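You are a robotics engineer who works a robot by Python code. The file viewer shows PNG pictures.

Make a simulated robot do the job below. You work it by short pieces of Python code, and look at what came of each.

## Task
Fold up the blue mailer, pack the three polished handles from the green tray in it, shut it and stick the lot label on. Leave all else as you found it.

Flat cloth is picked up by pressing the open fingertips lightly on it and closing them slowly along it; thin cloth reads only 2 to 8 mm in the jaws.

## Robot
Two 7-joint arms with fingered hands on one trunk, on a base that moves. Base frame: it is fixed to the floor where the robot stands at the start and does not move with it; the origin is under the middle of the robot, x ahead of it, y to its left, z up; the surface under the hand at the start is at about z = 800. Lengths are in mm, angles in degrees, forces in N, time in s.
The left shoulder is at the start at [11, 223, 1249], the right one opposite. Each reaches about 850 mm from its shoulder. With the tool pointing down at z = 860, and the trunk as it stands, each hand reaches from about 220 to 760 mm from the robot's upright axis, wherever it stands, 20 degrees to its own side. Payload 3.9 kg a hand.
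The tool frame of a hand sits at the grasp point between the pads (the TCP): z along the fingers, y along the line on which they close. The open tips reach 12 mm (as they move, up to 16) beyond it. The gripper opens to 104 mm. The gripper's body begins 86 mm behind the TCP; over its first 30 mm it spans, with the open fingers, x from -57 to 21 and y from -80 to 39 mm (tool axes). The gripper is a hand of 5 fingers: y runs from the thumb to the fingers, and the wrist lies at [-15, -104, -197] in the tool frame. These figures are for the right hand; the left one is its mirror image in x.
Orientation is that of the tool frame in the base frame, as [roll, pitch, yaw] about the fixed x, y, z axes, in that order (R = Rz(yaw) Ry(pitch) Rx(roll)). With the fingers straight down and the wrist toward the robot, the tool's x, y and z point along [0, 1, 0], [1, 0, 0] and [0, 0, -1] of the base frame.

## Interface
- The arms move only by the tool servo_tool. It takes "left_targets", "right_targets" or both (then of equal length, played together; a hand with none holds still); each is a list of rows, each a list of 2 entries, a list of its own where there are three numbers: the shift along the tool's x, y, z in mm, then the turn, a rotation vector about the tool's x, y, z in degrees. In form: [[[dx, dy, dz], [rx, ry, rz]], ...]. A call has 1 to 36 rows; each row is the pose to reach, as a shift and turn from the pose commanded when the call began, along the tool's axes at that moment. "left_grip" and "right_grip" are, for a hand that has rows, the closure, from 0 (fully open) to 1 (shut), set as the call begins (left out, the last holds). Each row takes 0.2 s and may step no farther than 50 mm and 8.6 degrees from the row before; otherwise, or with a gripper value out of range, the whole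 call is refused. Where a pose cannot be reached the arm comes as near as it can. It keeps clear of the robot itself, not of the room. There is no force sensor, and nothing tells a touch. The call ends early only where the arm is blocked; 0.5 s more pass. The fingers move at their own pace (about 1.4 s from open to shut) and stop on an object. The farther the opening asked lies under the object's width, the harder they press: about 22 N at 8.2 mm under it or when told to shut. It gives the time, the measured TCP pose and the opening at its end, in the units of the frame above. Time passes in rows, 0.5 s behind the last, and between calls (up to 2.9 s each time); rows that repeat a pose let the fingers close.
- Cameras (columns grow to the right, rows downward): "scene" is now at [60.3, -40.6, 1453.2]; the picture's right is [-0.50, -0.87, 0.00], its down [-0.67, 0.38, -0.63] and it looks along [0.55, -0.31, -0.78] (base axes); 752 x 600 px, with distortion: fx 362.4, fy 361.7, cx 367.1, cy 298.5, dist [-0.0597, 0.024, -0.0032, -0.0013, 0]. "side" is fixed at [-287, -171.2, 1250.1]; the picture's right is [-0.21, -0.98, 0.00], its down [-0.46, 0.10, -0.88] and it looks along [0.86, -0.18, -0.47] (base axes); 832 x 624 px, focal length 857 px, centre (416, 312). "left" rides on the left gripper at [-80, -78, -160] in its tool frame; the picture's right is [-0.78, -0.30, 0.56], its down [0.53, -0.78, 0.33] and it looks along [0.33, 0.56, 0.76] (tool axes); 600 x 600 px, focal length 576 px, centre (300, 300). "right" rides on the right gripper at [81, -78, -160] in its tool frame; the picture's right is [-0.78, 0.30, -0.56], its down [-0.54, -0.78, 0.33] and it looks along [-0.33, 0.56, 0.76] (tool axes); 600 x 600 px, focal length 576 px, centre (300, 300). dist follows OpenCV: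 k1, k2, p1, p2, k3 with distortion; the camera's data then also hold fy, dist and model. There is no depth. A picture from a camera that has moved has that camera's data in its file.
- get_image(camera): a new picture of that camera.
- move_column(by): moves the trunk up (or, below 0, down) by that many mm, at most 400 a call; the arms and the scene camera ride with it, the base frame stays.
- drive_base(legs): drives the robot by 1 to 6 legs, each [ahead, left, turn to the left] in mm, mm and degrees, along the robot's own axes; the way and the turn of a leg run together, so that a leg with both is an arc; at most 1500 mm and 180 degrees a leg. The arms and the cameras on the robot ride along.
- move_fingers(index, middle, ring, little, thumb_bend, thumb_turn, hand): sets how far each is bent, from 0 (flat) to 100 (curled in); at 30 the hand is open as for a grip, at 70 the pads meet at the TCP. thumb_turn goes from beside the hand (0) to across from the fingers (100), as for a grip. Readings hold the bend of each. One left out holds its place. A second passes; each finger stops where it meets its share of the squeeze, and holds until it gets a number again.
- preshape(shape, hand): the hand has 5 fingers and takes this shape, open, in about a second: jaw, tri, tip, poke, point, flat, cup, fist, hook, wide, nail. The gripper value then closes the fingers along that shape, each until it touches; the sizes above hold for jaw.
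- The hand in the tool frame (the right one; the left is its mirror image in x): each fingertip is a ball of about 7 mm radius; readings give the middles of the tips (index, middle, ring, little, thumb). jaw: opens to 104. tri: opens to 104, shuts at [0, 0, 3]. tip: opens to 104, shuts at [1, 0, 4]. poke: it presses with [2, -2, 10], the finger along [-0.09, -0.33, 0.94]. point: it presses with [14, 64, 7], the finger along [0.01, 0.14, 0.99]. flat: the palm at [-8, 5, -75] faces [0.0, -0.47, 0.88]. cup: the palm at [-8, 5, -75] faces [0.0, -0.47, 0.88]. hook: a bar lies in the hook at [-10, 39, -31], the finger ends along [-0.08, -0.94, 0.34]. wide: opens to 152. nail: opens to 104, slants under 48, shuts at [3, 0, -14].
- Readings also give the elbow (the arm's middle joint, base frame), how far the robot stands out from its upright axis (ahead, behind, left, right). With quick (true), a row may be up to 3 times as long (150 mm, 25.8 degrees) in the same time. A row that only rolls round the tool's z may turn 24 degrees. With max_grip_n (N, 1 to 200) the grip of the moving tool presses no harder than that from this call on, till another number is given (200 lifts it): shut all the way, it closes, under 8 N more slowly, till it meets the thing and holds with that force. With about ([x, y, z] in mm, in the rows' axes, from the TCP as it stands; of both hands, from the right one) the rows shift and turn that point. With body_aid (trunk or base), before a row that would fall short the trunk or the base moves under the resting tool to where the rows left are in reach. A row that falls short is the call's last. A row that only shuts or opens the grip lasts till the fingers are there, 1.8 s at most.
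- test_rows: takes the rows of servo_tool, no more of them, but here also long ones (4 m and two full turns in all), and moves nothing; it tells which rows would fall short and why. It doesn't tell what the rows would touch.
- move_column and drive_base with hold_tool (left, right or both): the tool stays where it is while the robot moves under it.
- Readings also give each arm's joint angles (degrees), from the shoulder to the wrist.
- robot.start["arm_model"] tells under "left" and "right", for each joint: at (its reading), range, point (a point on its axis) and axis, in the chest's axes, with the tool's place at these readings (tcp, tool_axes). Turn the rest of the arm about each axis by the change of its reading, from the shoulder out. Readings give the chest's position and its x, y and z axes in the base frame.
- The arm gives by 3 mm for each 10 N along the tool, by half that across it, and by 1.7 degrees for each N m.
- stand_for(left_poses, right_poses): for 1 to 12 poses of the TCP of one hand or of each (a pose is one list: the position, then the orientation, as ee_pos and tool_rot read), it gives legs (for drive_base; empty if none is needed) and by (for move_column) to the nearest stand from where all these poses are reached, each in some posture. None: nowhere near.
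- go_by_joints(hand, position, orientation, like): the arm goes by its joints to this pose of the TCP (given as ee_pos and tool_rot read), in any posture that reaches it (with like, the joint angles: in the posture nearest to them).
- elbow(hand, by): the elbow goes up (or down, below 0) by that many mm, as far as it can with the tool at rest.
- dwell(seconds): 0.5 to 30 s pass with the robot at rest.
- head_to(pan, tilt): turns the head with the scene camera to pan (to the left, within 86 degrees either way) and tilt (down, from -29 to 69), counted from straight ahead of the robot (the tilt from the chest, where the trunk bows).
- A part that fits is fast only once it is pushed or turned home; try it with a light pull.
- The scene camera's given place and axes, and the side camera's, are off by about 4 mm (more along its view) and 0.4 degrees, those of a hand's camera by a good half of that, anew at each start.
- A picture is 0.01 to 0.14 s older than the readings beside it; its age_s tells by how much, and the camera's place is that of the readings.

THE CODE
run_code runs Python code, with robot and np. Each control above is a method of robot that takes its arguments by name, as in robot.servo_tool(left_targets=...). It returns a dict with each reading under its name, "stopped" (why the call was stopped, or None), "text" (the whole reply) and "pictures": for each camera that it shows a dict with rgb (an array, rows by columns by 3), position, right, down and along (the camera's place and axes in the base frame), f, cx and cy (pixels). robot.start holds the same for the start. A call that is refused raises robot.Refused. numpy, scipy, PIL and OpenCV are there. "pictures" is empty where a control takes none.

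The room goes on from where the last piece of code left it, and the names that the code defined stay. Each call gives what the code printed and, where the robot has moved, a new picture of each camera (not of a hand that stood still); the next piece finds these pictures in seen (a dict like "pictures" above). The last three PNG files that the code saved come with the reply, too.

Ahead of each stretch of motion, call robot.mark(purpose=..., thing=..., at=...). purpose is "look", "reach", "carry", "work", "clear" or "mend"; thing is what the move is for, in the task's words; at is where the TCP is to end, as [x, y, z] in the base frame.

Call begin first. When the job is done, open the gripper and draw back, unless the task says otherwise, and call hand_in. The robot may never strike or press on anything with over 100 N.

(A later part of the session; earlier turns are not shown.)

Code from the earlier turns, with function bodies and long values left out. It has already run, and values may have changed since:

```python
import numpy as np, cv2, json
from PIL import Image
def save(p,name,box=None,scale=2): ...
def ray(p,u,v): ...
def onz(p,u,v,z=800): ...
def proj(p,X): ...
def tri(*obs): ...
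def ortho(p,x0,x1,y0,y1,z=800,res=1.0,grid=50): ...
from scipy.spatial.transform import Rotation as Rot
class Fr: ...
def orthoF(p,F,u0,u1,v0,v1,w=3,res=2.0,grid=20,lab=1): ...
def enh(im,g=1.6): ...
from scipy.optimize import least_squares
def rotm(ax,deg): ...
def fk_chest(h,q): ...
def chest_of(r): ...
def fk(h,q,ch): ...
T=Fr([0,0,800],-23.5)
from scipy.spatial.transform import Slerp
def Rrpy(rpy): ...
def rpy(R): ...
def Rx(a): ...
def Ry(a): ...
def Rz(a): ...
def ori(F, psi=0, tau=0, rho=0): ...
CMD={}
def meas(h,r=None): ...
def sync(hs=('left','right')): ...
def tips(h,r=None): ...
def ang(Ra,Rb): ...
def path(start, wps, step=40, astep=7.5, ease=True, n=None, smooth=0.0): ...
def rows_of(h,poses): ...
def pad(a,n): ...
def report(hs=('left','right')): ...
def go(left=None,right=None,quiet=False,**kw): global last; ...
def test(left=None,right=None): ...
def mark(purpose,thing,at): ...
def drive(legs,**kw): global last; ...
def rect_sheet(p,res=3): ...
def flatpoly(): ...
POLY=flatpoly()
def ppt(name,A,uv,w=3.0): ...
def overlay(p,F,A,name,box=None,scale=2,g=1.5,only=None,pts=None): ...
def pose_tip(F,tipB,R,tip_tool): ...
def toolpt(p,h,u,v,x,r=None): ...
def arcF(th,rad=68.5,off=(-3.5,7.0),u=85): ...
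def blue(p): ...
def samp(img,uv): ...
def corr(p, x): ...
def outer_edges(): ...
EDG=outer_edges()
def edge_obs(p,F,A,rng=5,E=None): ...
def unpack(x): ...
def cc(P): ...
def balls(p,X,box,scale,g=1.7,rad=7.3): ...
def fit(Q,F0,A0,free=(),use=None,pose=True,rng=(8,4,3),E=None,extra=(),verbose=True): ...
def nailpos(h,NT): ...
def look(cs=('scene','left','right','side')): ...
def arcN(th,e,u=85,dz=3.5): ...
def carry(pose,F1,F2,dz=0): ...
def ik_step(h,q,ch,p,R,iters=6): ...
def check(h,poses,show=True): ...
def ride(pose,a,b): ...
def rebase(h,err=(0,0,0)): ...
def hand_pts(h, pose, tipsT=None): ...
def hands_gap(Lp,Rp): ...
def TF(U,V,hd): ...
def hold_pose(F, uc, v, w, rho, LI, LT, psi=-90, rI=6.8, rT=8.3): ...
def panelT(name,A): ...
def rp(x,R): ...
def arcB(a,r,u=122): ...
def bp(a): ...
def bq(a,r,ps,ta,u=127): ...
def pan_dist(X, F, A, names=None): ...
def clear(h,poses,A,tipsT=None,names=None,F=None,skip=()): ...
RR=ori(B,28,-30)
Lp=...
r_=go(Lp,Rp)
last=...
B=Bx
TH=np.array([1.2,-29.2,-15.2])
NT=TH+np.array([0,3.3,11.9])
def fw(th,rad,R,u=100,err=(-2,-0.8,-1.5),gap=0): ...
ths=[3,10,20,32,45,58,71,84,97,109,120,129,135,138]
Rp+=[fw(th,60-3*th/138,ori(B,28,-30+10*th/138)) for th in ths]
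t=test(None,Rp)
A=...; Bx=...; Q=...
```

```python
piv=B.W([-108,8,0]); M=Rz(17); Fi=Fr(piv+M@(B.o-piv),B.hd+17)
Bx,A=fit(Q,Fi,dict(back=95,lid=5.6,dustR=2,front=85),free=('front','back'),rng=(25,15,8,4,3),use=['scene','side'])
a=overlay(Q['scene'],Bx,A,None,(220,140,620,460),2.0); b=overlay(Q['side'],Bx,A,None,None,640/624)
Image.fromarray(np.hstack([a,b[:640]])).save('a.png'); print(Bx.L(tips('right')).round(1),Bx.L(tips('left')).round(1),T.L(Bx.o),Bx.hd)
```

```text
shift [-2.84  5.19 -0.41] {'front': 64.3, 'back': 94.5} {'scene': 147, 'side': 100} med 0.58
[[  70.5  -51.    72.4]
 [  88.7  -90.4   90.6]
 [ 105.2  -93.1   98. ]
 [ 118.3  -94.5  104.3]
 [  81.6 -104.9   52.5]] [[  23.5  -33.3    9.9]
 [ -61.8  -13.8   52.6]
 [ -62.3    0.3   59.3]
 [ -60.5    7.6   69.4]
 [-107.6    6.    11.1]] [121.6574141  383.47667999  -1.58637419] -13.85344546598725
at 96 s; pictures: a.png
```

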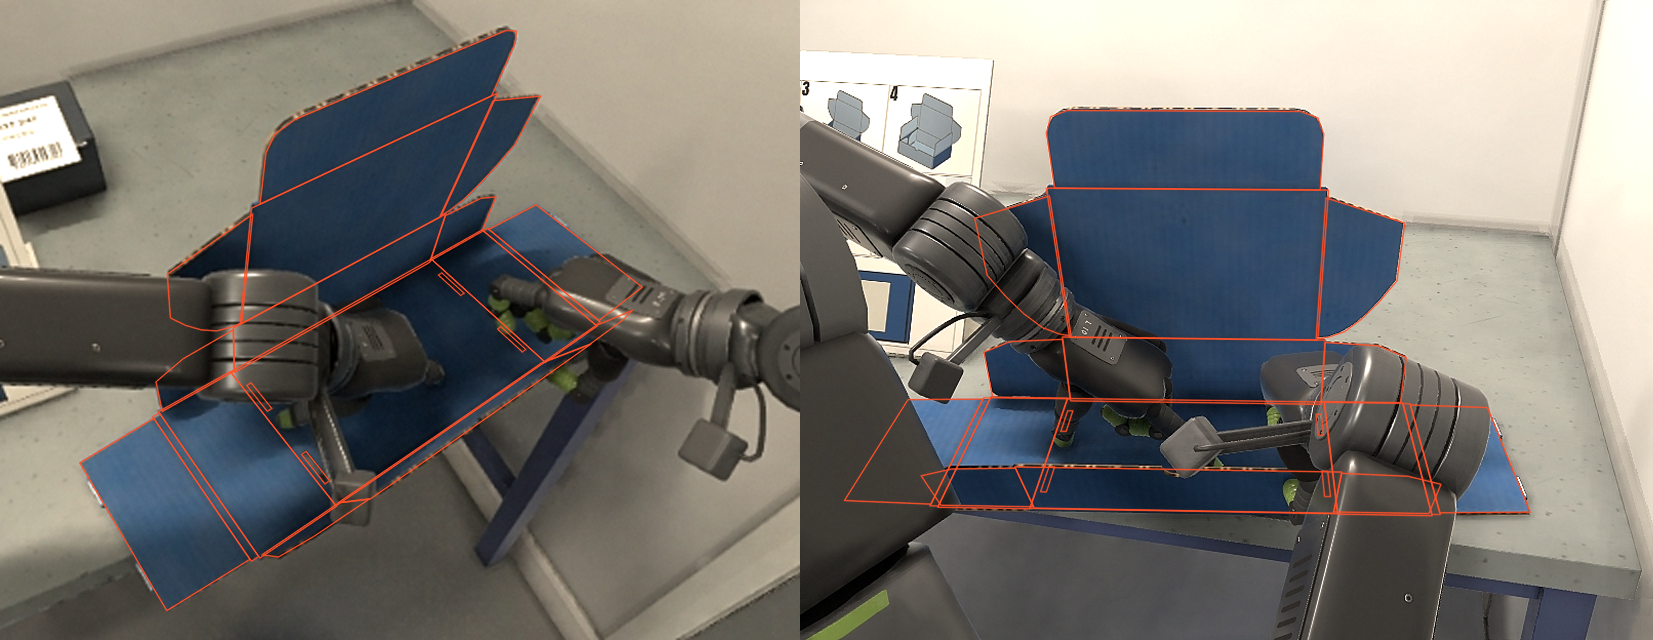

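```python
B=Bx
x0=B.L(CMD['right'][0]+CMD['right'][1]@TH); print(x0)
R0=CMD['right'][1]; R1=ori(B,8,-28); sl=Slerp([0,1],Rot.from_matrix([R0,R1]))
Rp=[fw(th,60,sl(f).as_matrix(),u=83+f*14,err=(-1,0,-1)) for th,f in ((66,0.1),(56,0.3),(44,0.6),(32,0.85),(24,1),(22,1))]
p0=CMD['left']; Lp=[p0]*4+[(p0[0]+[0,0,dz],p0[1]) for dz in (6,18,28)]
mark('mend','blue mailer',Rp[-1][0])
go(Lp,Rp)
RL=ori(B,-90,-2,10)
Lp=path(CMD['left'],[(B.W([5,8,32]),RL),(B.W([14,12,24]),RL)],n=8)
print(clear('left',Lp,dict(A,front=30),tipsT=[[-6,7,4],[11,7,4],[27,8,0],[42,10,-12],[0,-8,3]]))
go(Lp,None,left_grip=1.0,max_grip_n=10); print(last['left_fingertips'])
Q=look(); Bx,A=fit(Q,B,dict(A,front=28),free=('front','back'),rng=(15,8,4,3),use=['scene','side'])
print(Bx.L(tips('left')).round(1),Bx.L(tips('right'))[4].round(1))
```

```text
[  81.62076636 -106.46544254   50.95592439]
left B [-49.3 -12.6  31.4] err [2.  1.3 2. ] aerr 0.3 gap 115.3 q [86.3, 7.3, -101.5, 101.2, 50.2, -51.2, 26.9] elbowT [-315.  406.  287.]
right B [  93.8 -102.2   14.4] err [-0.8  1.4 -1.8] aerr 0.1 gap 42.6 q [-16.5, 24.3, 27.4, 122.0, 74.9, -59.2, -44.6] elbowT [ 182. -139.   49.]
{'tuck': (-7.8, 7, 0), 'lid': (-7.5, 7, 0), 'dustL': (-5.1, 7, 0), 'floor': (9.3, 7, 19), 'back': (13.9, 7, 22)}
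left B [15.5 11.3 25.8] err [ 1.5 -0.7  1.8] aerr 0.2 gap 16.7 q [83.5, -0.9, -98.6, 83.5, 53.7, -48.1, 27.8] elbowT [-269.  395.  272.]
[[-5.7, 24.6, 3.8], [10.9, 2.0, 4.3], [27.9, 3.3, -0.2], [43.3, 6.4, -12.7], [0.5, -18.9, 2.4]]
shift [-0.17 -1.12  0.15] {'front': 37.6, 'back': 94.2} {'scene': 167, 'side': 143} med 0.47
[[40.4  7.1 21.8]
 [17.9 23.8 23.5]
 [19.1 39.8 30.9]
 [21.9 52.7 46. ]
 [-3.1 13.5 22.9]] [  96.9 -133.7   14.1]
at 101 s; pictures: scene, right, left, side
```

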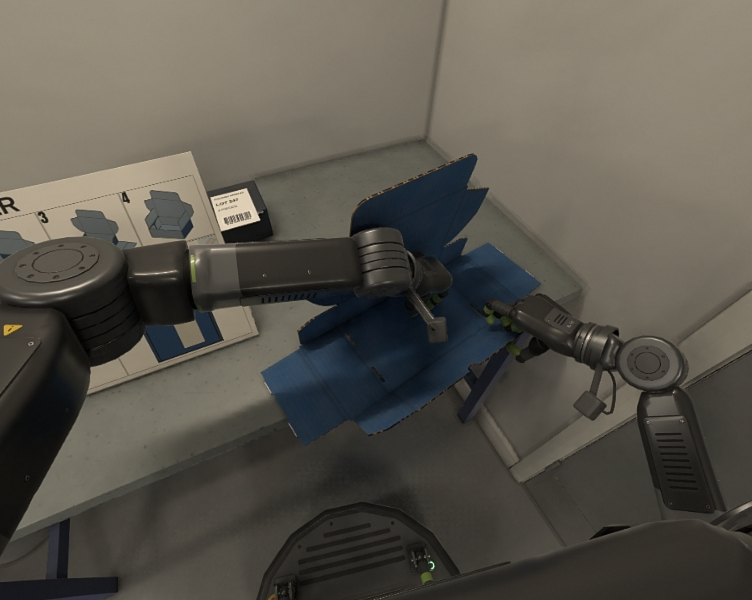

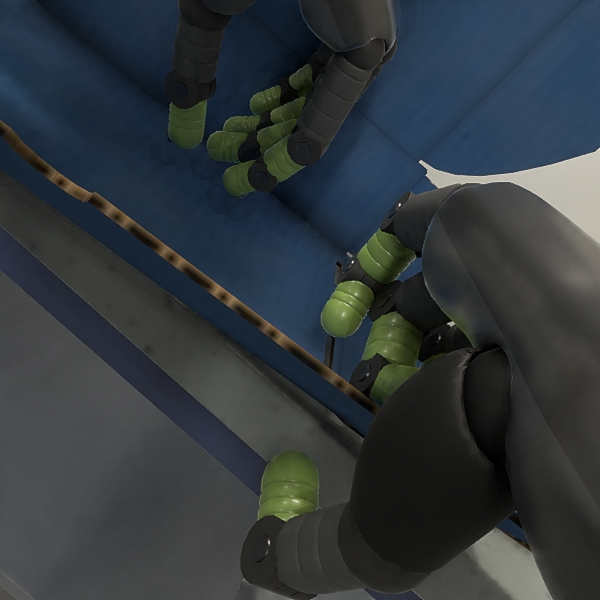

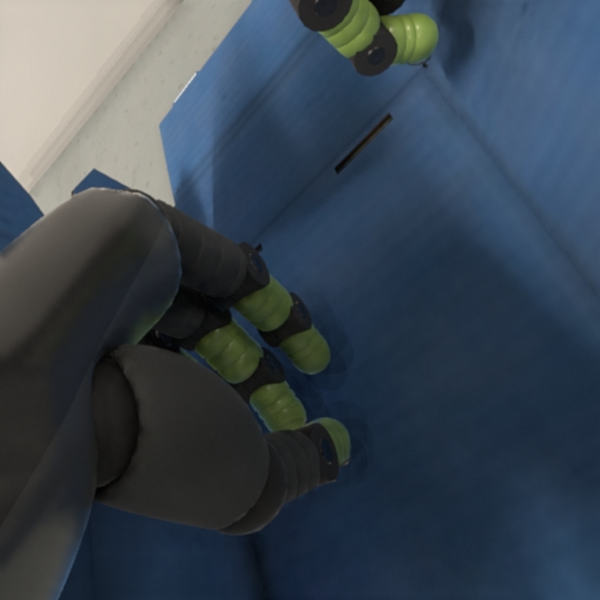

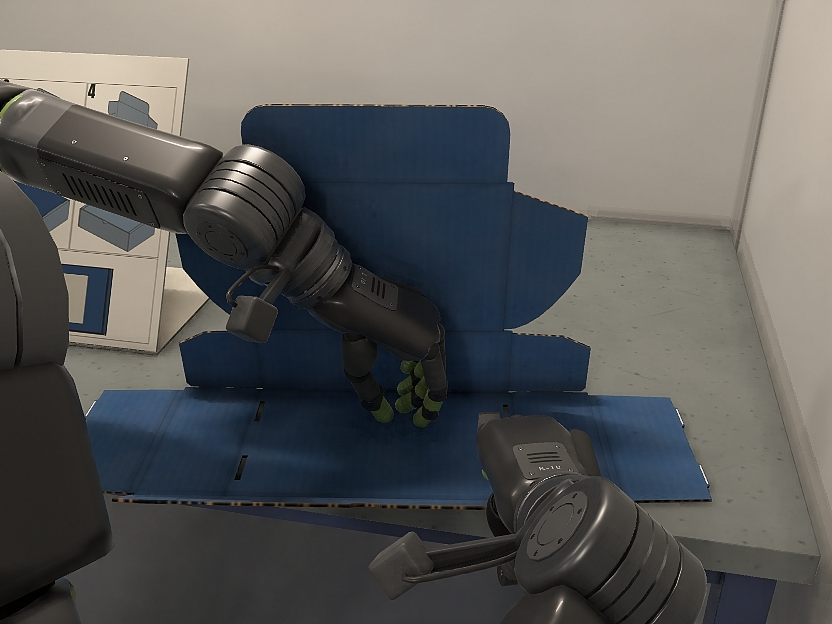

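```python
B=Bx; RL=ori(B,-90,-2,14)
Lp=[(B.W([14,12,w]),RL) for w in (21,17,12,8,4.5)]
Rp=[fw(th,60,ori(B,8,-28),u=100,err=(-1,1,-1.5)) for th in (24,27,30,33,36)]
mark('work','blue mailer',Rp[-1][0])
go(Lp,Rp); print(last['left_fingertips'],B.L(tips('left')).round(1))
```

```text
left B [18.9 12.1 15.4] err [ 4.9  0.1 10.9] aerr 1.1 gap 0.2 q [80.1, -1.5, -97.3, 84.4, 45.1, -50.9, 29.9] elbowT [-267.  387.  254.]
right B [ 97.6 -98.   28.6] err [ 0.   1.6 -2. ] aerr 0.3 gap 42.6 q [-15.0, 25.9, 27.7, 122.9, 74.6, -60.3, -41.5] elbowT [ 192. -131.   53.]
[[-6.3, 4.4, 2.8], [11.8, 2.0, 3.4], [27.9, 3.3, -0.2], [43.3, 6.4, -12.7], [0.5, -2.9, 3.1]] [[23.5  6.6 11.4]
 [21.  24.4 15. ]
 [22.1 39.1 22.5]
 [24.4 51.  38.4]
 [16.2 13.4 12.3]]
at 103 s; pictures: scene, right, left, side
```

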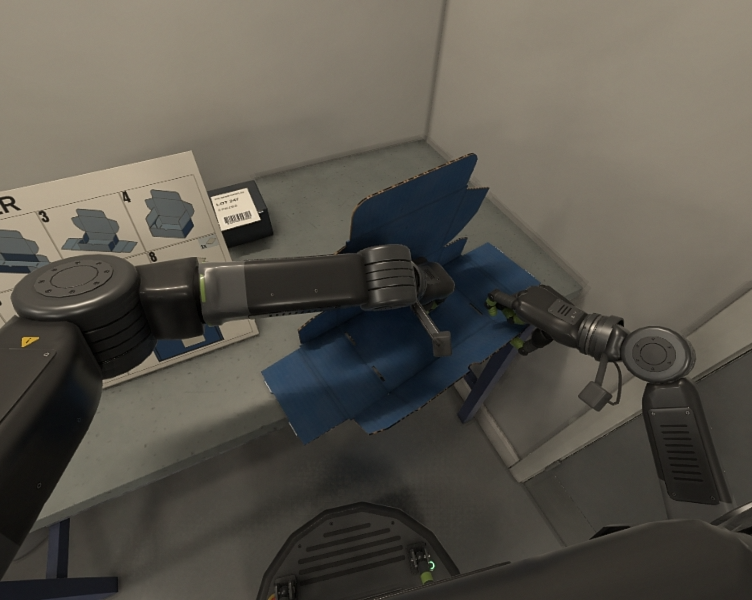

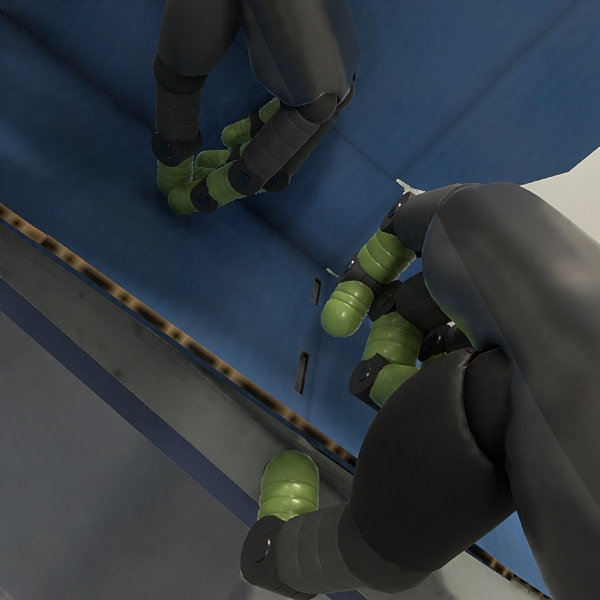

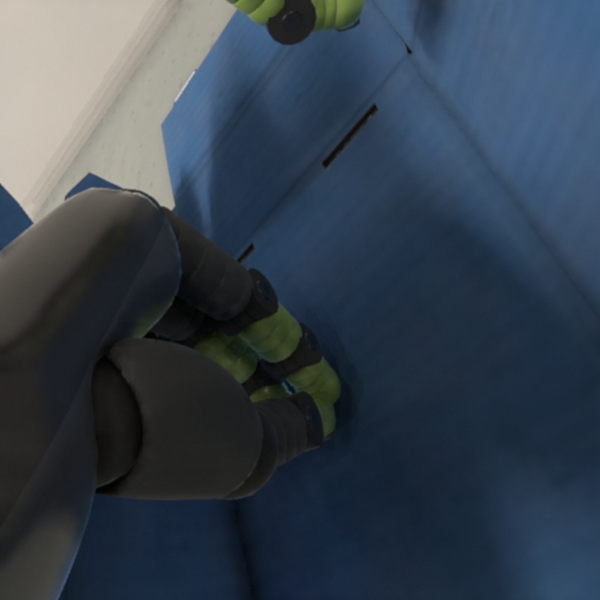

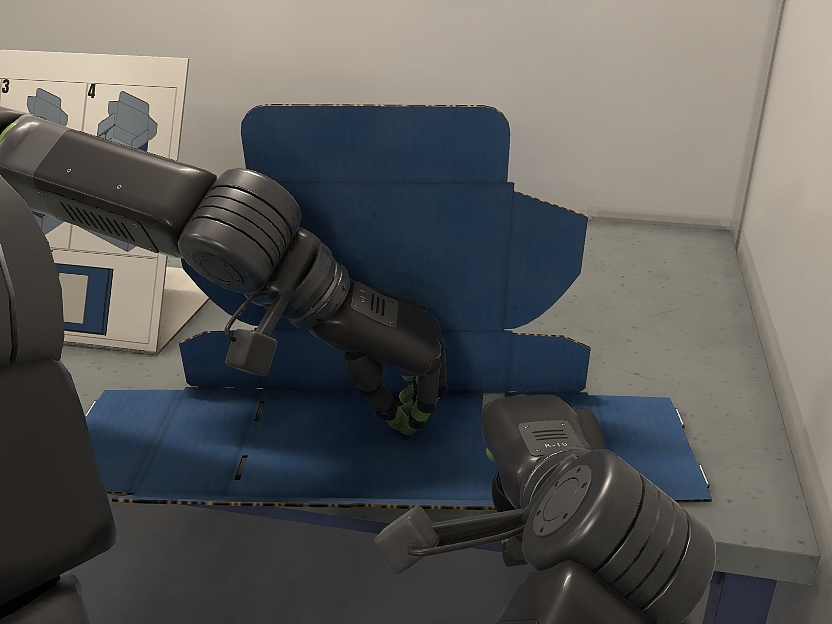

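```python
def fwp(th): return fw(th,61-6*(th-36)/100,ori(B,8-8*(th-36)/100,-28+6*(th-36)/100),u=100+3*(th-36)/100,err=(-0.5,1,-1.5))
Rp=[fwp(th) for th in (42,52,64,77,90,101,109,112)]
print(hands_gap([CMD['left']],Rp+[fwp(125),fwp(138)]))
go(None,Rp); report(['left'])
Q=look(); Bx,A=fit(Q,B,dict(A,front=108),free=('front','back'),rng=(15,8,4,3),use=['scene','side'])
a=overlay(Q['scene'],Bx,A,None,(220,140,620,460),2.0); b=overlay(Q['side'],Bx,A,None,None,640/624)
Image.fromarray(np.hstack([a,b[:640]])).save('a.png'); print(Bx.L(tips('right'))[4].round(1))
```

```text
(32, 'row', 9, (15, 19))
right B [100.8 -35.2  57.8] err [-2.1  0.1  0.2] aerr 0.4 gap 43.4 q [-0.5, 28.6, 16.3, 123.4, 55.3, -64.7, -20.4] elbowT [221. -62.  51.]
left B [18.8 12.1 15.5] err [ 4.8  0.1 11. ] aerr 1.1 gap 0.2 q [80.2, -1.5, -97.3, 84.4, 45.0, -51.0, 29.9] elbowT [-267.  387.  254.]
shift [ 0.16  0.05 -0.06] {'front': 106.9, 'back': 94.2} {'scene': 137, 'side': 107} med 0.59
[100.5 -68.9  59. ]
at 105 s; pictures: scene, right, side, a.png
```

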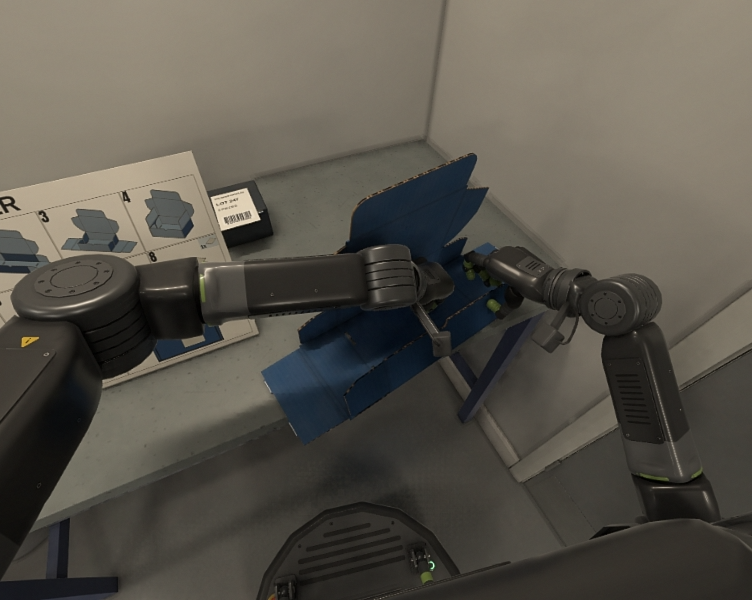

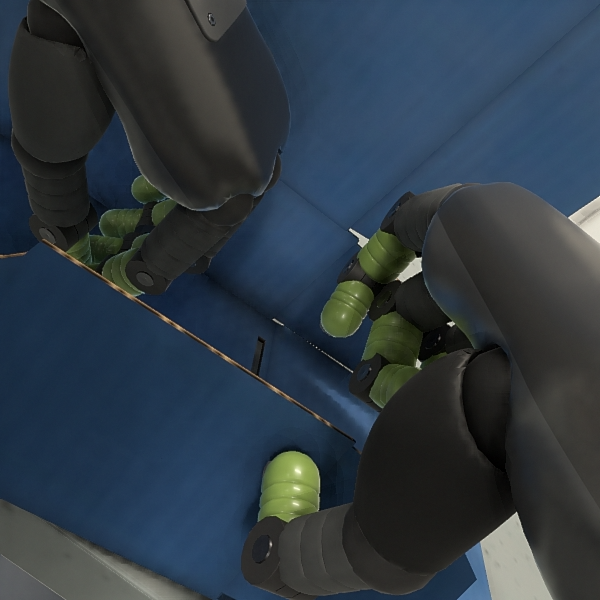

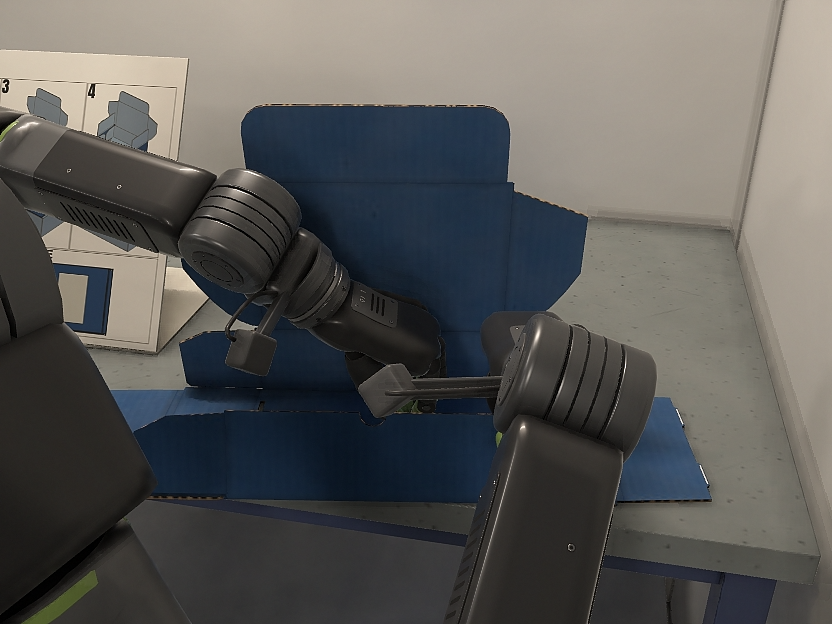

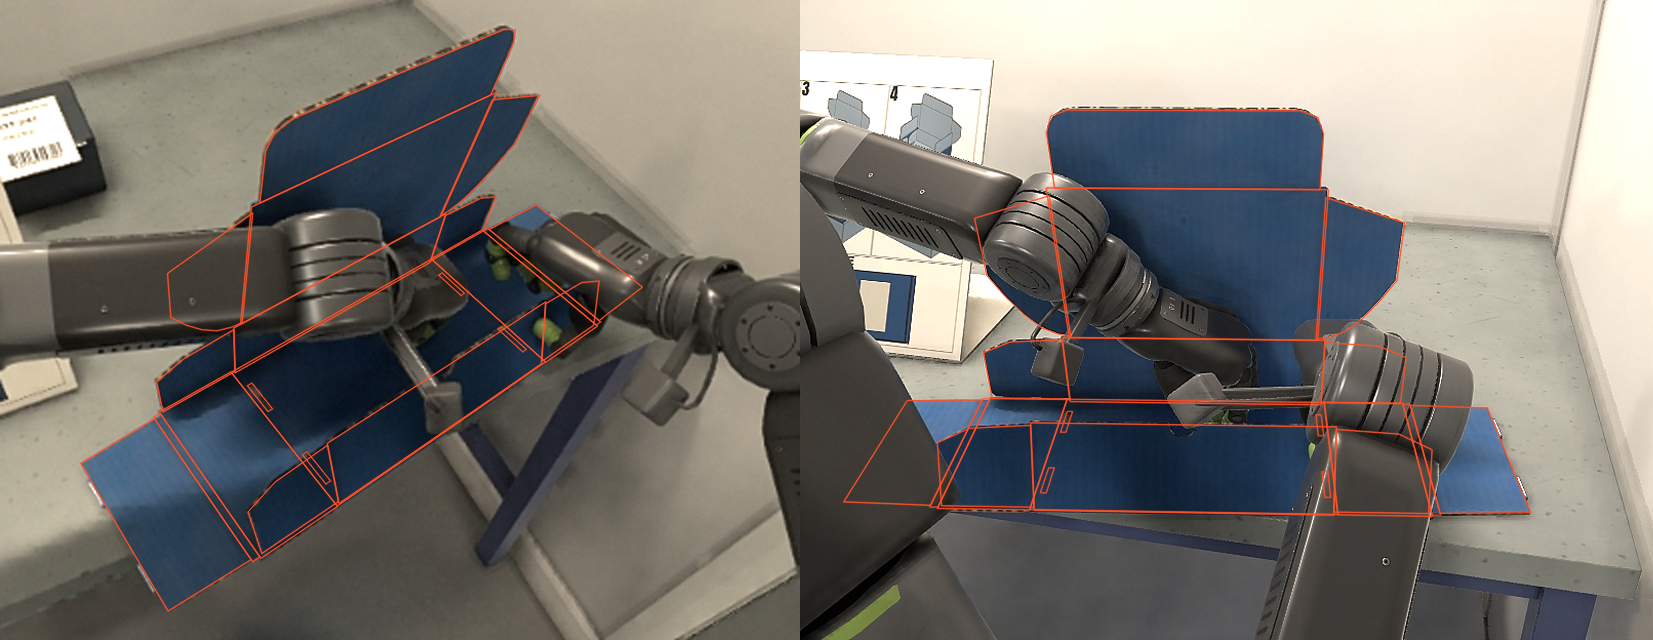

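```python
def edge_obs(p,F,A,rng=5,E=None):
    b=blue(p); H,Wd=b.shape; obs=[]; TT={k:panelT(k,A) for k in POLY}; cam=F.L(p['position'])
    for k,q,nn in (E or EDG):
        R,t=TT[k]; cz=(R.T@(cam-t)); dq=cz-np.array([q[0],q[1],1.5])
        if abs(dq[2])/np.linalg.norm(dq)<0.12: continue
        w=3.0 if cz[2]>1.5 else 0.0
        X=F.W(np.c_[np.array([q,q+nn,q+np.array([-nn[1],nn[0]])]),[w]*3]@R.T+t)
        if (X[0]-p['position'])@p['along']<40: continue
        uv=proj(p,X)
        if not(8<uv[0,0]<Wd-8 and 8<uv[0,1]<H-8): continue
        t=uv[2]-uv[0]; n=np.array([t[1],-t[0]]); n/=np.linalg.norm(n)
        if n@(uv[1]-uv[0])<0: n=-n
        sc=n@(uv[1]-uv[0]); R_=max(3,rng*sc)
        ss=np.arange(-R_-2,R_+2.01,0.25); pr=samp(b,(uv[0]+ss[:,None]*n)[None])[0]
        if np.isnan(pr).any(): continue
        dv=pr[:-4]-pr[4:]; i=int(np.argmax(dv))
        if dv[i]<0.03 or i<3 or i>len(dv)-4 or pr[max(0,i-6)]<0.1: continue
        lo=max(0,i-6); hi=min(len(dv),i+7); wv=np.clip(dv[lo:hi]-0.3*dv[i],0,None); s0=(wv*ss[lo+2:hi+2]).sum()/wv.sum()
        obs.append((k,np.r_[q,w],uv[0]+s0*n,n))
    return obs
def fit(Q,F0,A0,free=(),use=None,pose=True,rng=(8,4,3),E=None,extra=(),verbose=True):
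    use=use or list(Q.keys()); x=np.zeros(3+len(free)); x[3:]=[A0.get(k,0) for k in free]
    def un(x):
        A=dict(A0); A.update({k:float(v) for k,v in zip(free,x[3:])})
        for n in 'RL':
            if 'roll'+n in A: A['top'+n]=A['in'+n]=A['roll'+n]/2
        return Fr(F0.o+x[0]*F0.u+x[1]*F0.v,F0.hd+x[2]),A
    for rg in rng:
        Fx,A=un(x); O={c:edge_obs(Q[c],Fx,A,rg,E) for c in use}
        def res(x):
            Fx,A=un(x); r=[x[:3]*(0.01 if pose else 100),(x[3:]-[A0.get(k,0) for k in free])*0.005]
            TT={k:panelT(k,A) for k in POLY}
            for c,o in O.items():
                if not o: continue
                X=np.array([TT[k][0]@q+TT[k][1] for k,q,_,_ in o])
                r.append(((proj(Q[c],Fx.W(X))-np.array([a[2] for a in o]))*np.array([a[3] for a in o])).sum(1))
            for c,k,q,uv in extra: r.append(3*(proj(Q[c],Fx.W(ppt(k,A,q[:2],q[2] if len(q)>2 else 3)))-uv))
            return np.concatenate(r)
        sol=least_squares(res,x,loss='cauchy',f_scale=0.8); x=sol.x
    Fx,A=un(x)
    if verbose: print('shift',x[:3].round(2),{k:round(A[k],1) for k in free},{c:len(o) for c,o in O.items()},'med',np.median(abs(sol.fun[3:])).round(2))
    return Fx,A
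def show(Q,F,A,name='a.png',box=(220,140,620,460),c2='side'):
    a=overlay(Q['scene'],F,A,None,box,720/(box[3]-box[1])); b=overlay(Q[c2],F,A,None,None,720/Q[c2]['rgb'].shape[0])
    Image.fromarray(np.hstack([a[:719],b[:719]])).save(name)
Bx,A=fit(Q,B,A,free=('front','back'),use=['scene','side','right']); B=Bx
Rp=[fwp(th) for th in (118,126,133,137,138)]
go(None,Rp); Q=look(); Bx,A=fit(Q,B,dict(A,front=134),free=('front',),rng=(10,5,3),use=['scene','side','right'])
if A['front']<131: 
    print('short of it')
else:
    Rp=[fwp(th) for th in (133,122,108,95,85,78)]
    go(None,Rp); Q=look(); Bx,A=fit(Q,B,dict(A,front=90),free=('front','back'),rng=(15,8,4,3),use=['scene','side','right'])
show(Q,Bx,A)
```

```text
shift [0.21 0.35 0.08] {'front': 110.8, 'back': 94.2} {'scene': 137, 'side': 108, 'right': 29} med 0.65
right B [103.5 -14.   49. ] err [-1.4 -0.3  2.2] aerr 0.2 gap 43.4 q [4.2, 27.1, 12.4, 120.3, 49.5, -66.2, -17.7] elbowT [216. -34.  46.]
shift [-0.19 -0.02 -0.1 ] {'front': 130.9} {'scene': 106, 'side': 100, 'right': 23} med 0.57
short of it
at 106 s; pictures: scene, right, side, a.png
```

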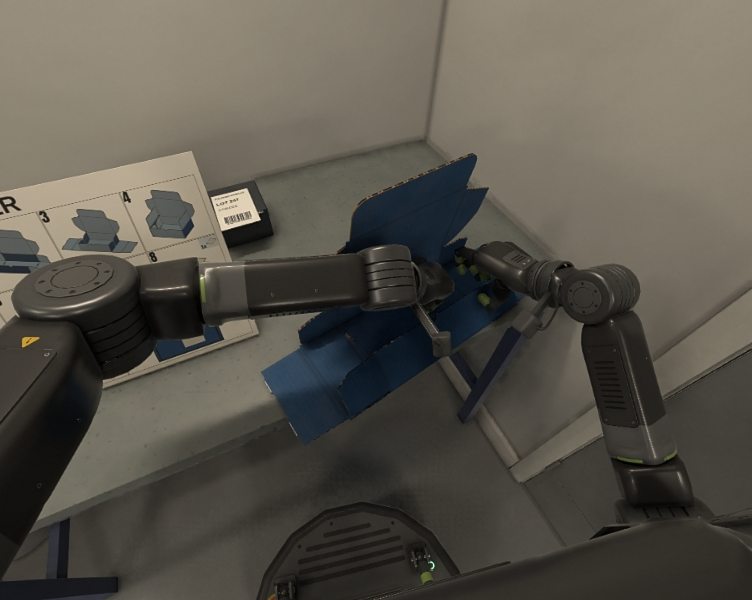

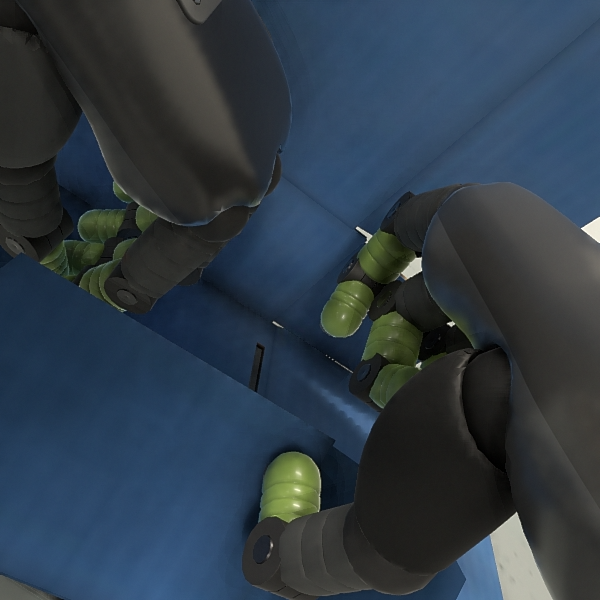

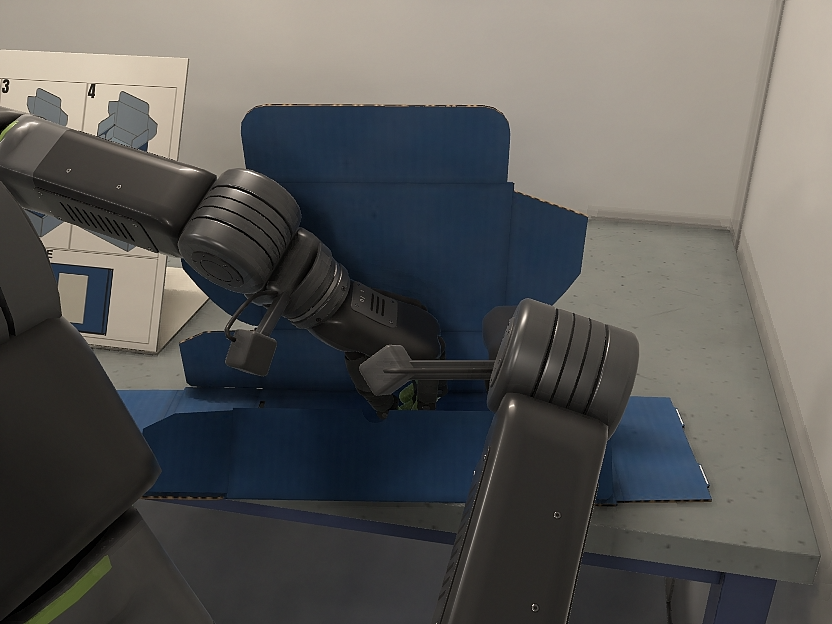

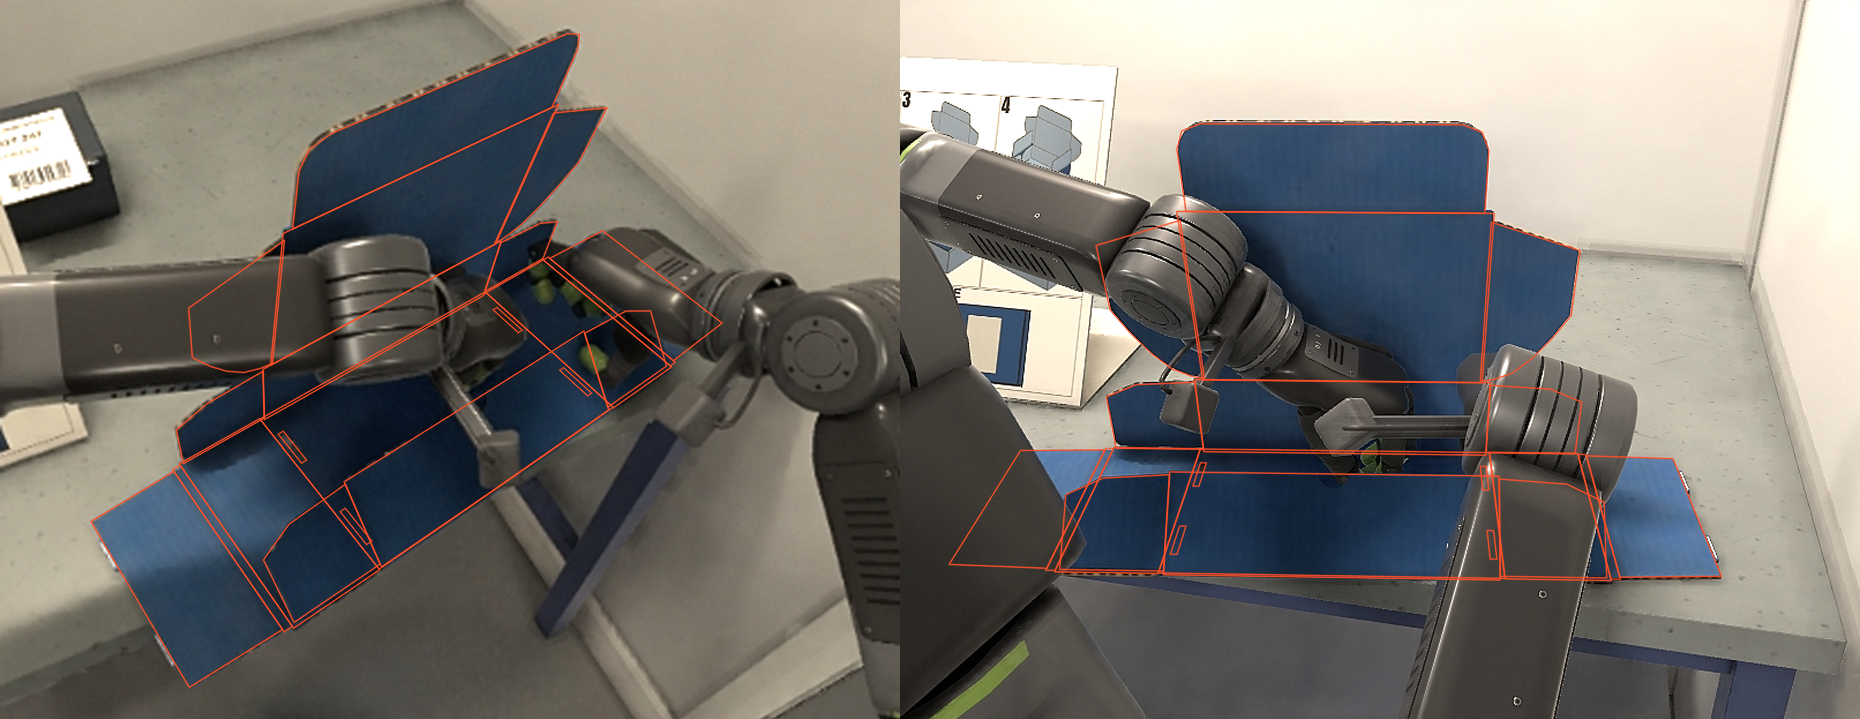

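```python
Rp=[fwp(th) for th in (141,141.5,135,122,108,95,85,78)]
go(None,Rp); Q=look(); Bx,A=fit(Q,B,dict(A,front=90),free=('front','back'),rng=(15,8,4,3),use=['scene','side','right'])
show(Q,Bx,A)
```

```text
right B [ 99.  -65.1  57.2] err [-1.3  1.7  0.2] aerr 0.3 gap 43.5 q [-7.3, 29.1, 22.3, 125.1, 64.1, -62.7, -27.4] elbowT [218. -94.  55.]
shift [-0.04 -0.19 -0.01] {'front': 91.1, 'back': 94.2} {'scene': 155, 'side': 105, 'right': 28} med 0.67
at 108 s; pictures: scene, right, side, a.png
```

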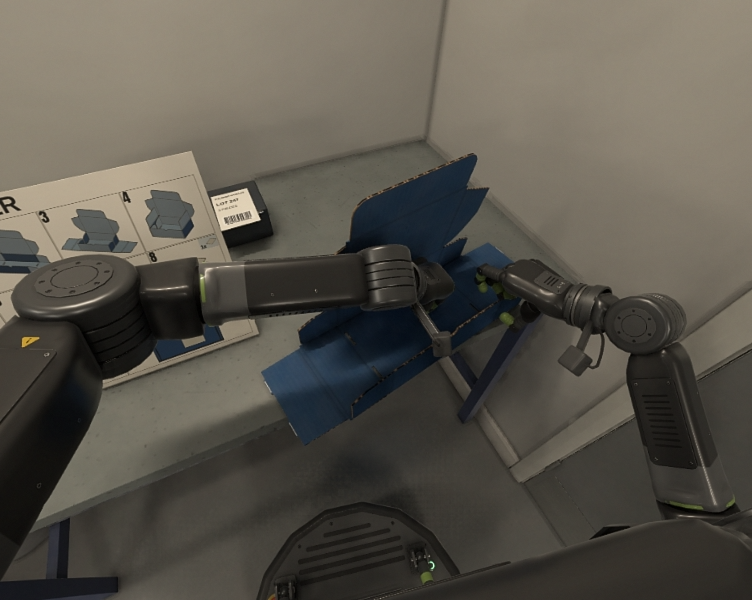

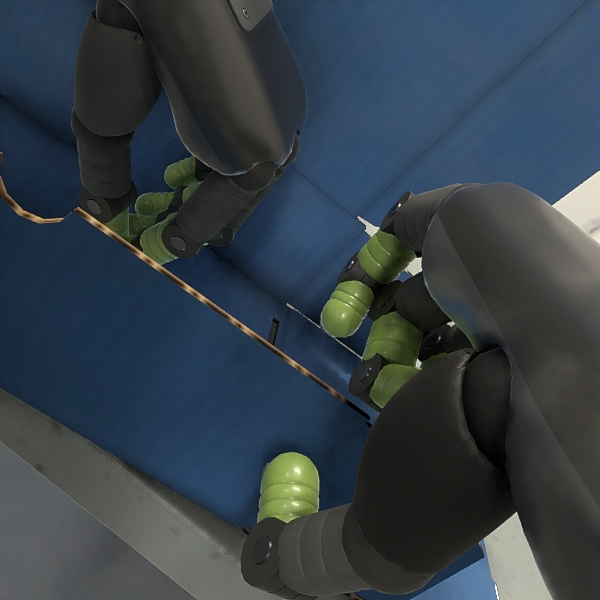

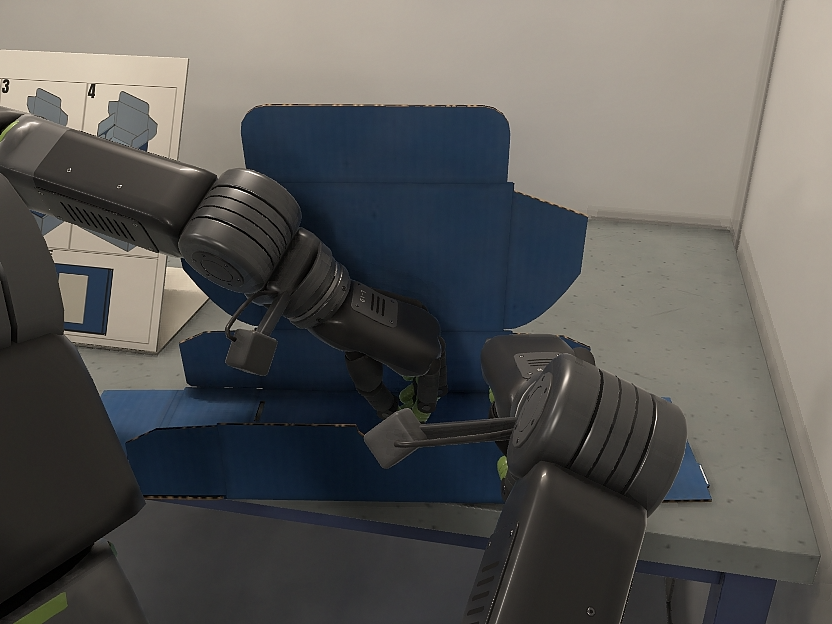

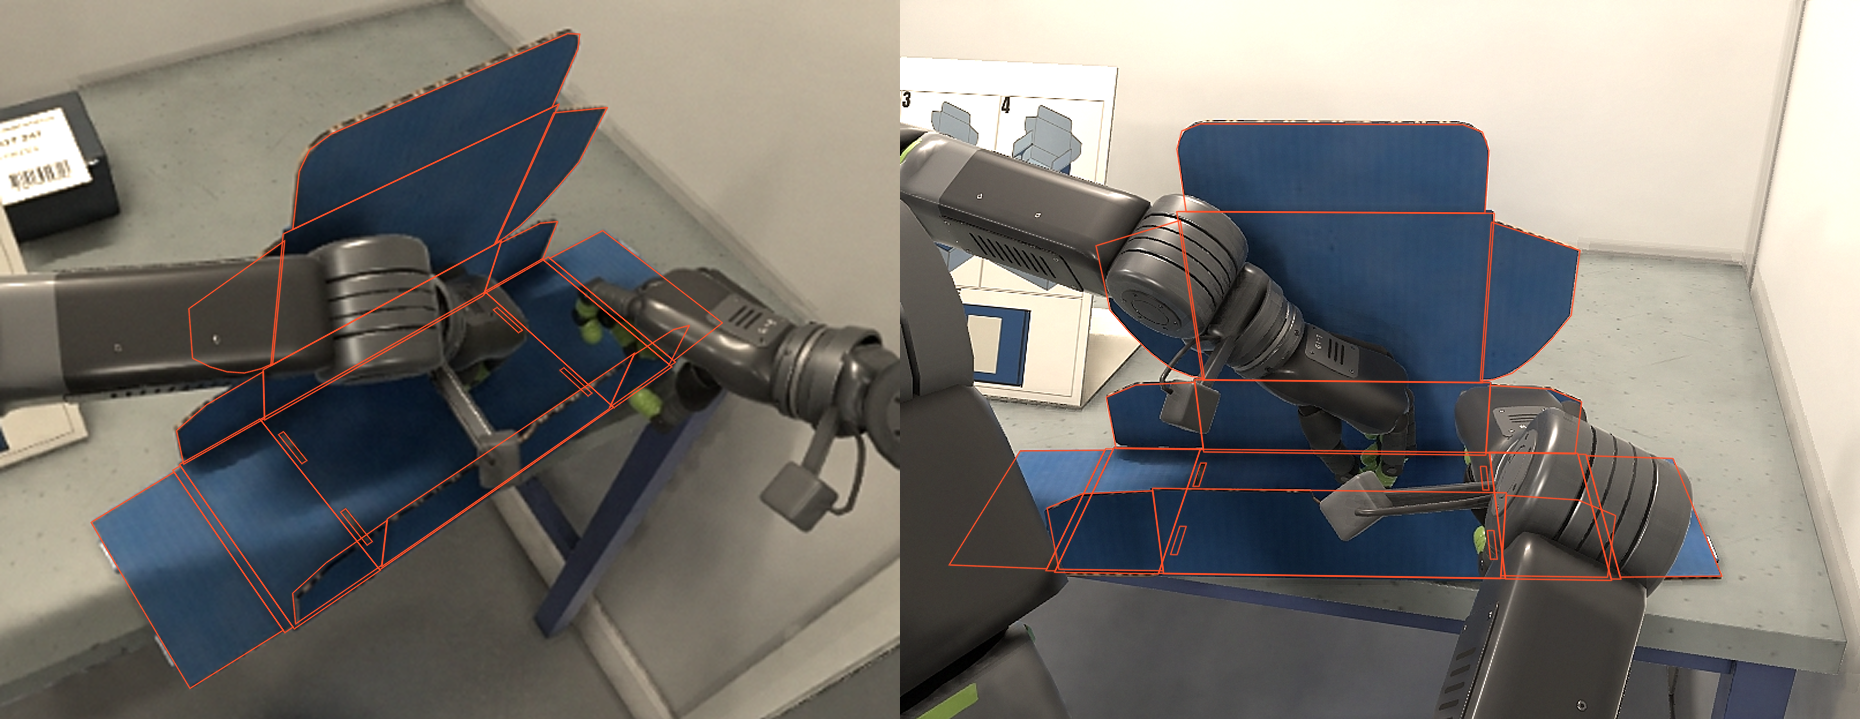

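```python
B=Bx
OPENT=[[-0.2,57.3,2.7],[-9.2,-3,-45],[-25,-7,-54],[-36.6,-8,-61],[0.2,-59.4,1.6]]
PI=np.array(OPENT[0])
def mir(h,x): return np.array(x,float)*([1,1,1] if h=='right' else [-1,1,1])
def oriH(h,F,psi,tau,rho=0): return ori(F,psi,tau,rho) if h=='right' else ori(F,-psi,tau,-rho)
def ear_pt(sv,al,rad=56,w=42,gap=0):
    # sv=-1 front, +1 back; right side coordinates
    a=np.radians(al); d=np.array([np.cos(a),-sv*np.sin(a)]); n=np.array([np.sin(a),sv*np.cos(a)])
    x=np.array([116,sv*77.])+rad*d+(8.5+gap)*n; return np.array([x[0],x[1],w])
def peg(h,x,psi,tau,rho,err=(0,0,0)): return pose_tip(B,mir(h,x)-np.array(err,float),oriH(h,B,psi,tau,rho),mir(h,PI))
print(B.R.T@ori(B,0,0,15)@[0,0,1])
eR=(-1,1,-1.5)
def earF(h,al,gap=0,w=42,err=eR): return peg(h,ear_pt(-1,al,56,w,gap),20+15*al/135,8,8,err)
def earB(h,al,gap=0,w=42,err=eR): return peg(h,ear_pt(1,al,62-6*min(al,60)/60,w,gap),38,14,16-8*al/135,err)
p0=CMD['right']
R1=path(p0,[(p0[0]+B.R@[12,-10,50],p0[1]),earF('right',0,16,92),earF('right',0,10,44)],step=22,smooth=0.6)
alF=[0,8,20,34,48,62,76,90,104,117,128,135,138]
R2=[earF('right',a) for a in alF]
R3=[earF('right',a) for a in (132,118,102,88)]+[earF('right',80,6)]
R4=path(R3[-1],[earB('right',40,60,50),peg('right',[205,70,48],38,14,16,eR),peg('right',[200,98,44],38,14,16,eR),earB('right',0,10)],step=22,smooth=0.4)
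R5=[earB('right',a) for a in alF]
A0=dict(A); LC=[[-6.3,4.4,2.8],[11.8,2,3.4],[27.9,3.3,-0.2],[43.3,6.4,-12.7],[0.5,-2.9,3.1]]
print('R1',clear('right',R1,A0,OPENT))
print('R2',clear('right',R2,lambda i:dict(A0,earFR=alF[i]),OPENT,skip=(19,)))
print('R4',clear('right',R4,dict(A0,earFR=92),OPENT))
print('R5',clear('right',R5,lambda i:dict(A0,earFR=92,earBR=alF[i]),OPENT,skip=(19,)))
Lhold=(B.W([-14,10,7.5]),ori(B,-90,-2,14))
print('L',clear('left',[Lhold],dict(A0,earFR=136,earBR=136),LC),hands_gap([Lhold],R1+R2+R5))
_=check('right',R1+R2+R3+R4+R5)
```

```text
[-2.58819045e-01 -1.13786220e-18 -9.65925826e-01]
R1 {'earFR': (11.8, 10, 19), 'front': (29.4, 0, 20), 'outR': (39.6, 10, 19), 'topR': (43.5, 10, 19), 'inR': (47.0, 10, 19)}
R2 {'earFR': (15.6, 12, 15), 'front': (20.3, 12, 20), 'dustR': (54.3, 8, 9), 'outR': (62.7, 8, 23), 'topR': (65.1, 7, 23)}
R4 {'earBR': (1.8, 5, 19), 'dustR': (16.6, 4, 7), 'earFR': (23.0, 0, 19), 'outR': (34.0, 0, 19), 'topR': (38.7, 10, 19)}
R5 {'dustR': (-11.6, 12, 9), 'lid': (1.0, 12, 8), 'earBR': (11.5, 12, 16), 'back': (13.5, 12, 17), 'earFR': (28.6, 12, 23)}
L {'floor': (-6.8, 0, 23), 'dustL': (11.7, 0, 0), 'lid': (13.4, 0, 0), 'tuck': (15.8, 0, 0), 'back': (17.4, 0, 22)} (40, 'row', 36, (18, 15))
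right elbowT end [307. 109. 157.] max U 354 worst U 391 min z 57 wrist maxU 444 reach 318..631
   q end [  46.   40.  -22.   88.   72. -102.  -36.] min [  -7.   23.  -34.    7.   63. -105.  -76.] max [ 84.  62.  28. 127.  88. -64. -22.]
at 108 s; pictures: none, as the robot has not moved
```

```python
def earB(h,al,gap=0,w=42,err=eR): return peg(h,ear_pt(1,al,63-7*min(al,60)/60,w,gap),6+28*al/135,4-8*al/135,12-6*al/135,err)
R4=path(R3[-1],[peg('right',[190,10,48],15,5,10,eR),peg('right',[210,62,46],6,4,12,eR),peg('right',[206,96,44],6,4,12,eR),earB('right',0,8)],step=24,smooth=0.3)
R5=[earB('right',a) for a in alF]
print('R4',clear('right',R4,dict(A0,earFR=92),OPENT))
print('R5',clear('right',R5,lambda i:dict(A0,earFR=92,earBR=alF[i]),OPENT,skip=(19,)))
o=check('right',R1+R2+R3+R4+R5); print(o[:,4].round(),hands_gap([Lhold],R5))
```

```text
R4 {'earBR': (10.0, 7, 19), 'dustR': (11.9, 7, 7), 'earFR': (30.7, 0, 19), 'outR': (35.0, 0, 19), 'inR': (37.2, 4, 19)}
R5 {'dustR': (11.0, 0, 7), 'earBR': (18.8, 12, 16), 'earFR': (20.2, 12, 20), 'lid': (21.8, 12, 17), 'front': (23.8, 12, 23)}
right elbowT end [310.  42. 128.] max U 354 worst U 391 min z 57 wrist maxU 416 reach 318..536
   q end [ 29.  44.  -9.  94.  81. -85. -41.] min [ -7.  30. -14.  71.  65. -95. -41.] max [ 46.  62.  28. 127.  88. -64. -20.]
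[294. 300. 309. 331. 354. 375. 395. 410. 415. 414. 414. 412. 413. 412.
 408. 401. 392. 381. 369. 357. 347. 339. 335. 333. 337. 346. 359. 371.
 383. 392. 408. 416. 416. 414. 407. 389. 380. 381. 385. 389. 390. 387.
 383. 378. 371. 363. 355. 349. 345. 344.] (47, 'row', 12, (17, 15))
at 108 s; pictures: none, as the robot has not moved
```

```python
RL=ori(B,-90,-2,14)
Lp=[(B.W(x),RL) for x in ([14,12,12],[13,12,22],[4,11,27],[-8,10,26],[-14,10,22],[-14,10,16],[-14,10,11],[-14,10,7.5])]
mark('reach','blue mailer',R1[-1][0])
go(Lp,R1,right_grip=0.0); print(last['right_fingertips'],B.L(tips('right'))[0].round(1))
Q=look(); Bx,A=fit(Q,B,A,free=('front','back'),use=['scene','side','right']); B=Bx
mark('work','blue mailer',R2[-1][0])
R2=[earF('right',a) for a in alF]
go(None,R2); Q=look(); Bx,A=fit(Q,B,dict(A,earFR=132,front=86),free=('front','earFR'),rng=(12,6,3),use=['scene','side','right'])
show(Q,Bx,A,c2='right')
```

```text
left B [-11.4  10.7  17.3] err [2.6 0.7 9.8] aerr 0.8 gap 0.2 q [79.6, 3.4, -97.2, 91.9, 42.7, -53.0, 32.1] elbowT [-295.  396.  246.]
right B [ 193.1 -148.    54.1] err [-0.4  1.  -2. ] aerr 0.2 gap 98.5 q [8.8, 58.7, 10.5, 100.6, 84.2, -90.5, -33.7] elbowT [344. -53. 167.]
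[[-0.2, 58.1, 2.3], [-8.8, -3.8, -46.4], [-24.5, -6.8, -55.3], [-37.1, -8.4, -62.6], [1.0, -58.7, 1.9]] [172.2 -94.7  43.7]
shift [-0.2  -0.46  0.08] {'front': 91.0, 'back': 94.1} {'scene': 182, 'side': 116, 'right': 33} med 0.64
right B [113.2 -76.1  51.8] err [-1.5  3.3 -2.3] aerr 0.4 gap 96.6 q [27.3, 50.6, -9.5, 102.8, 80.7, -94.5, -33.6] elbowT [329.  20. 145.]
shift [ 0.04 -0.17  0.  ] {'front': 88.3, 'earFR': 137.4} {'scene': 159, 'side': 80, 'right': 21} med 0.58
at 114 s; pictures: scene, right, left, side, a.png
```

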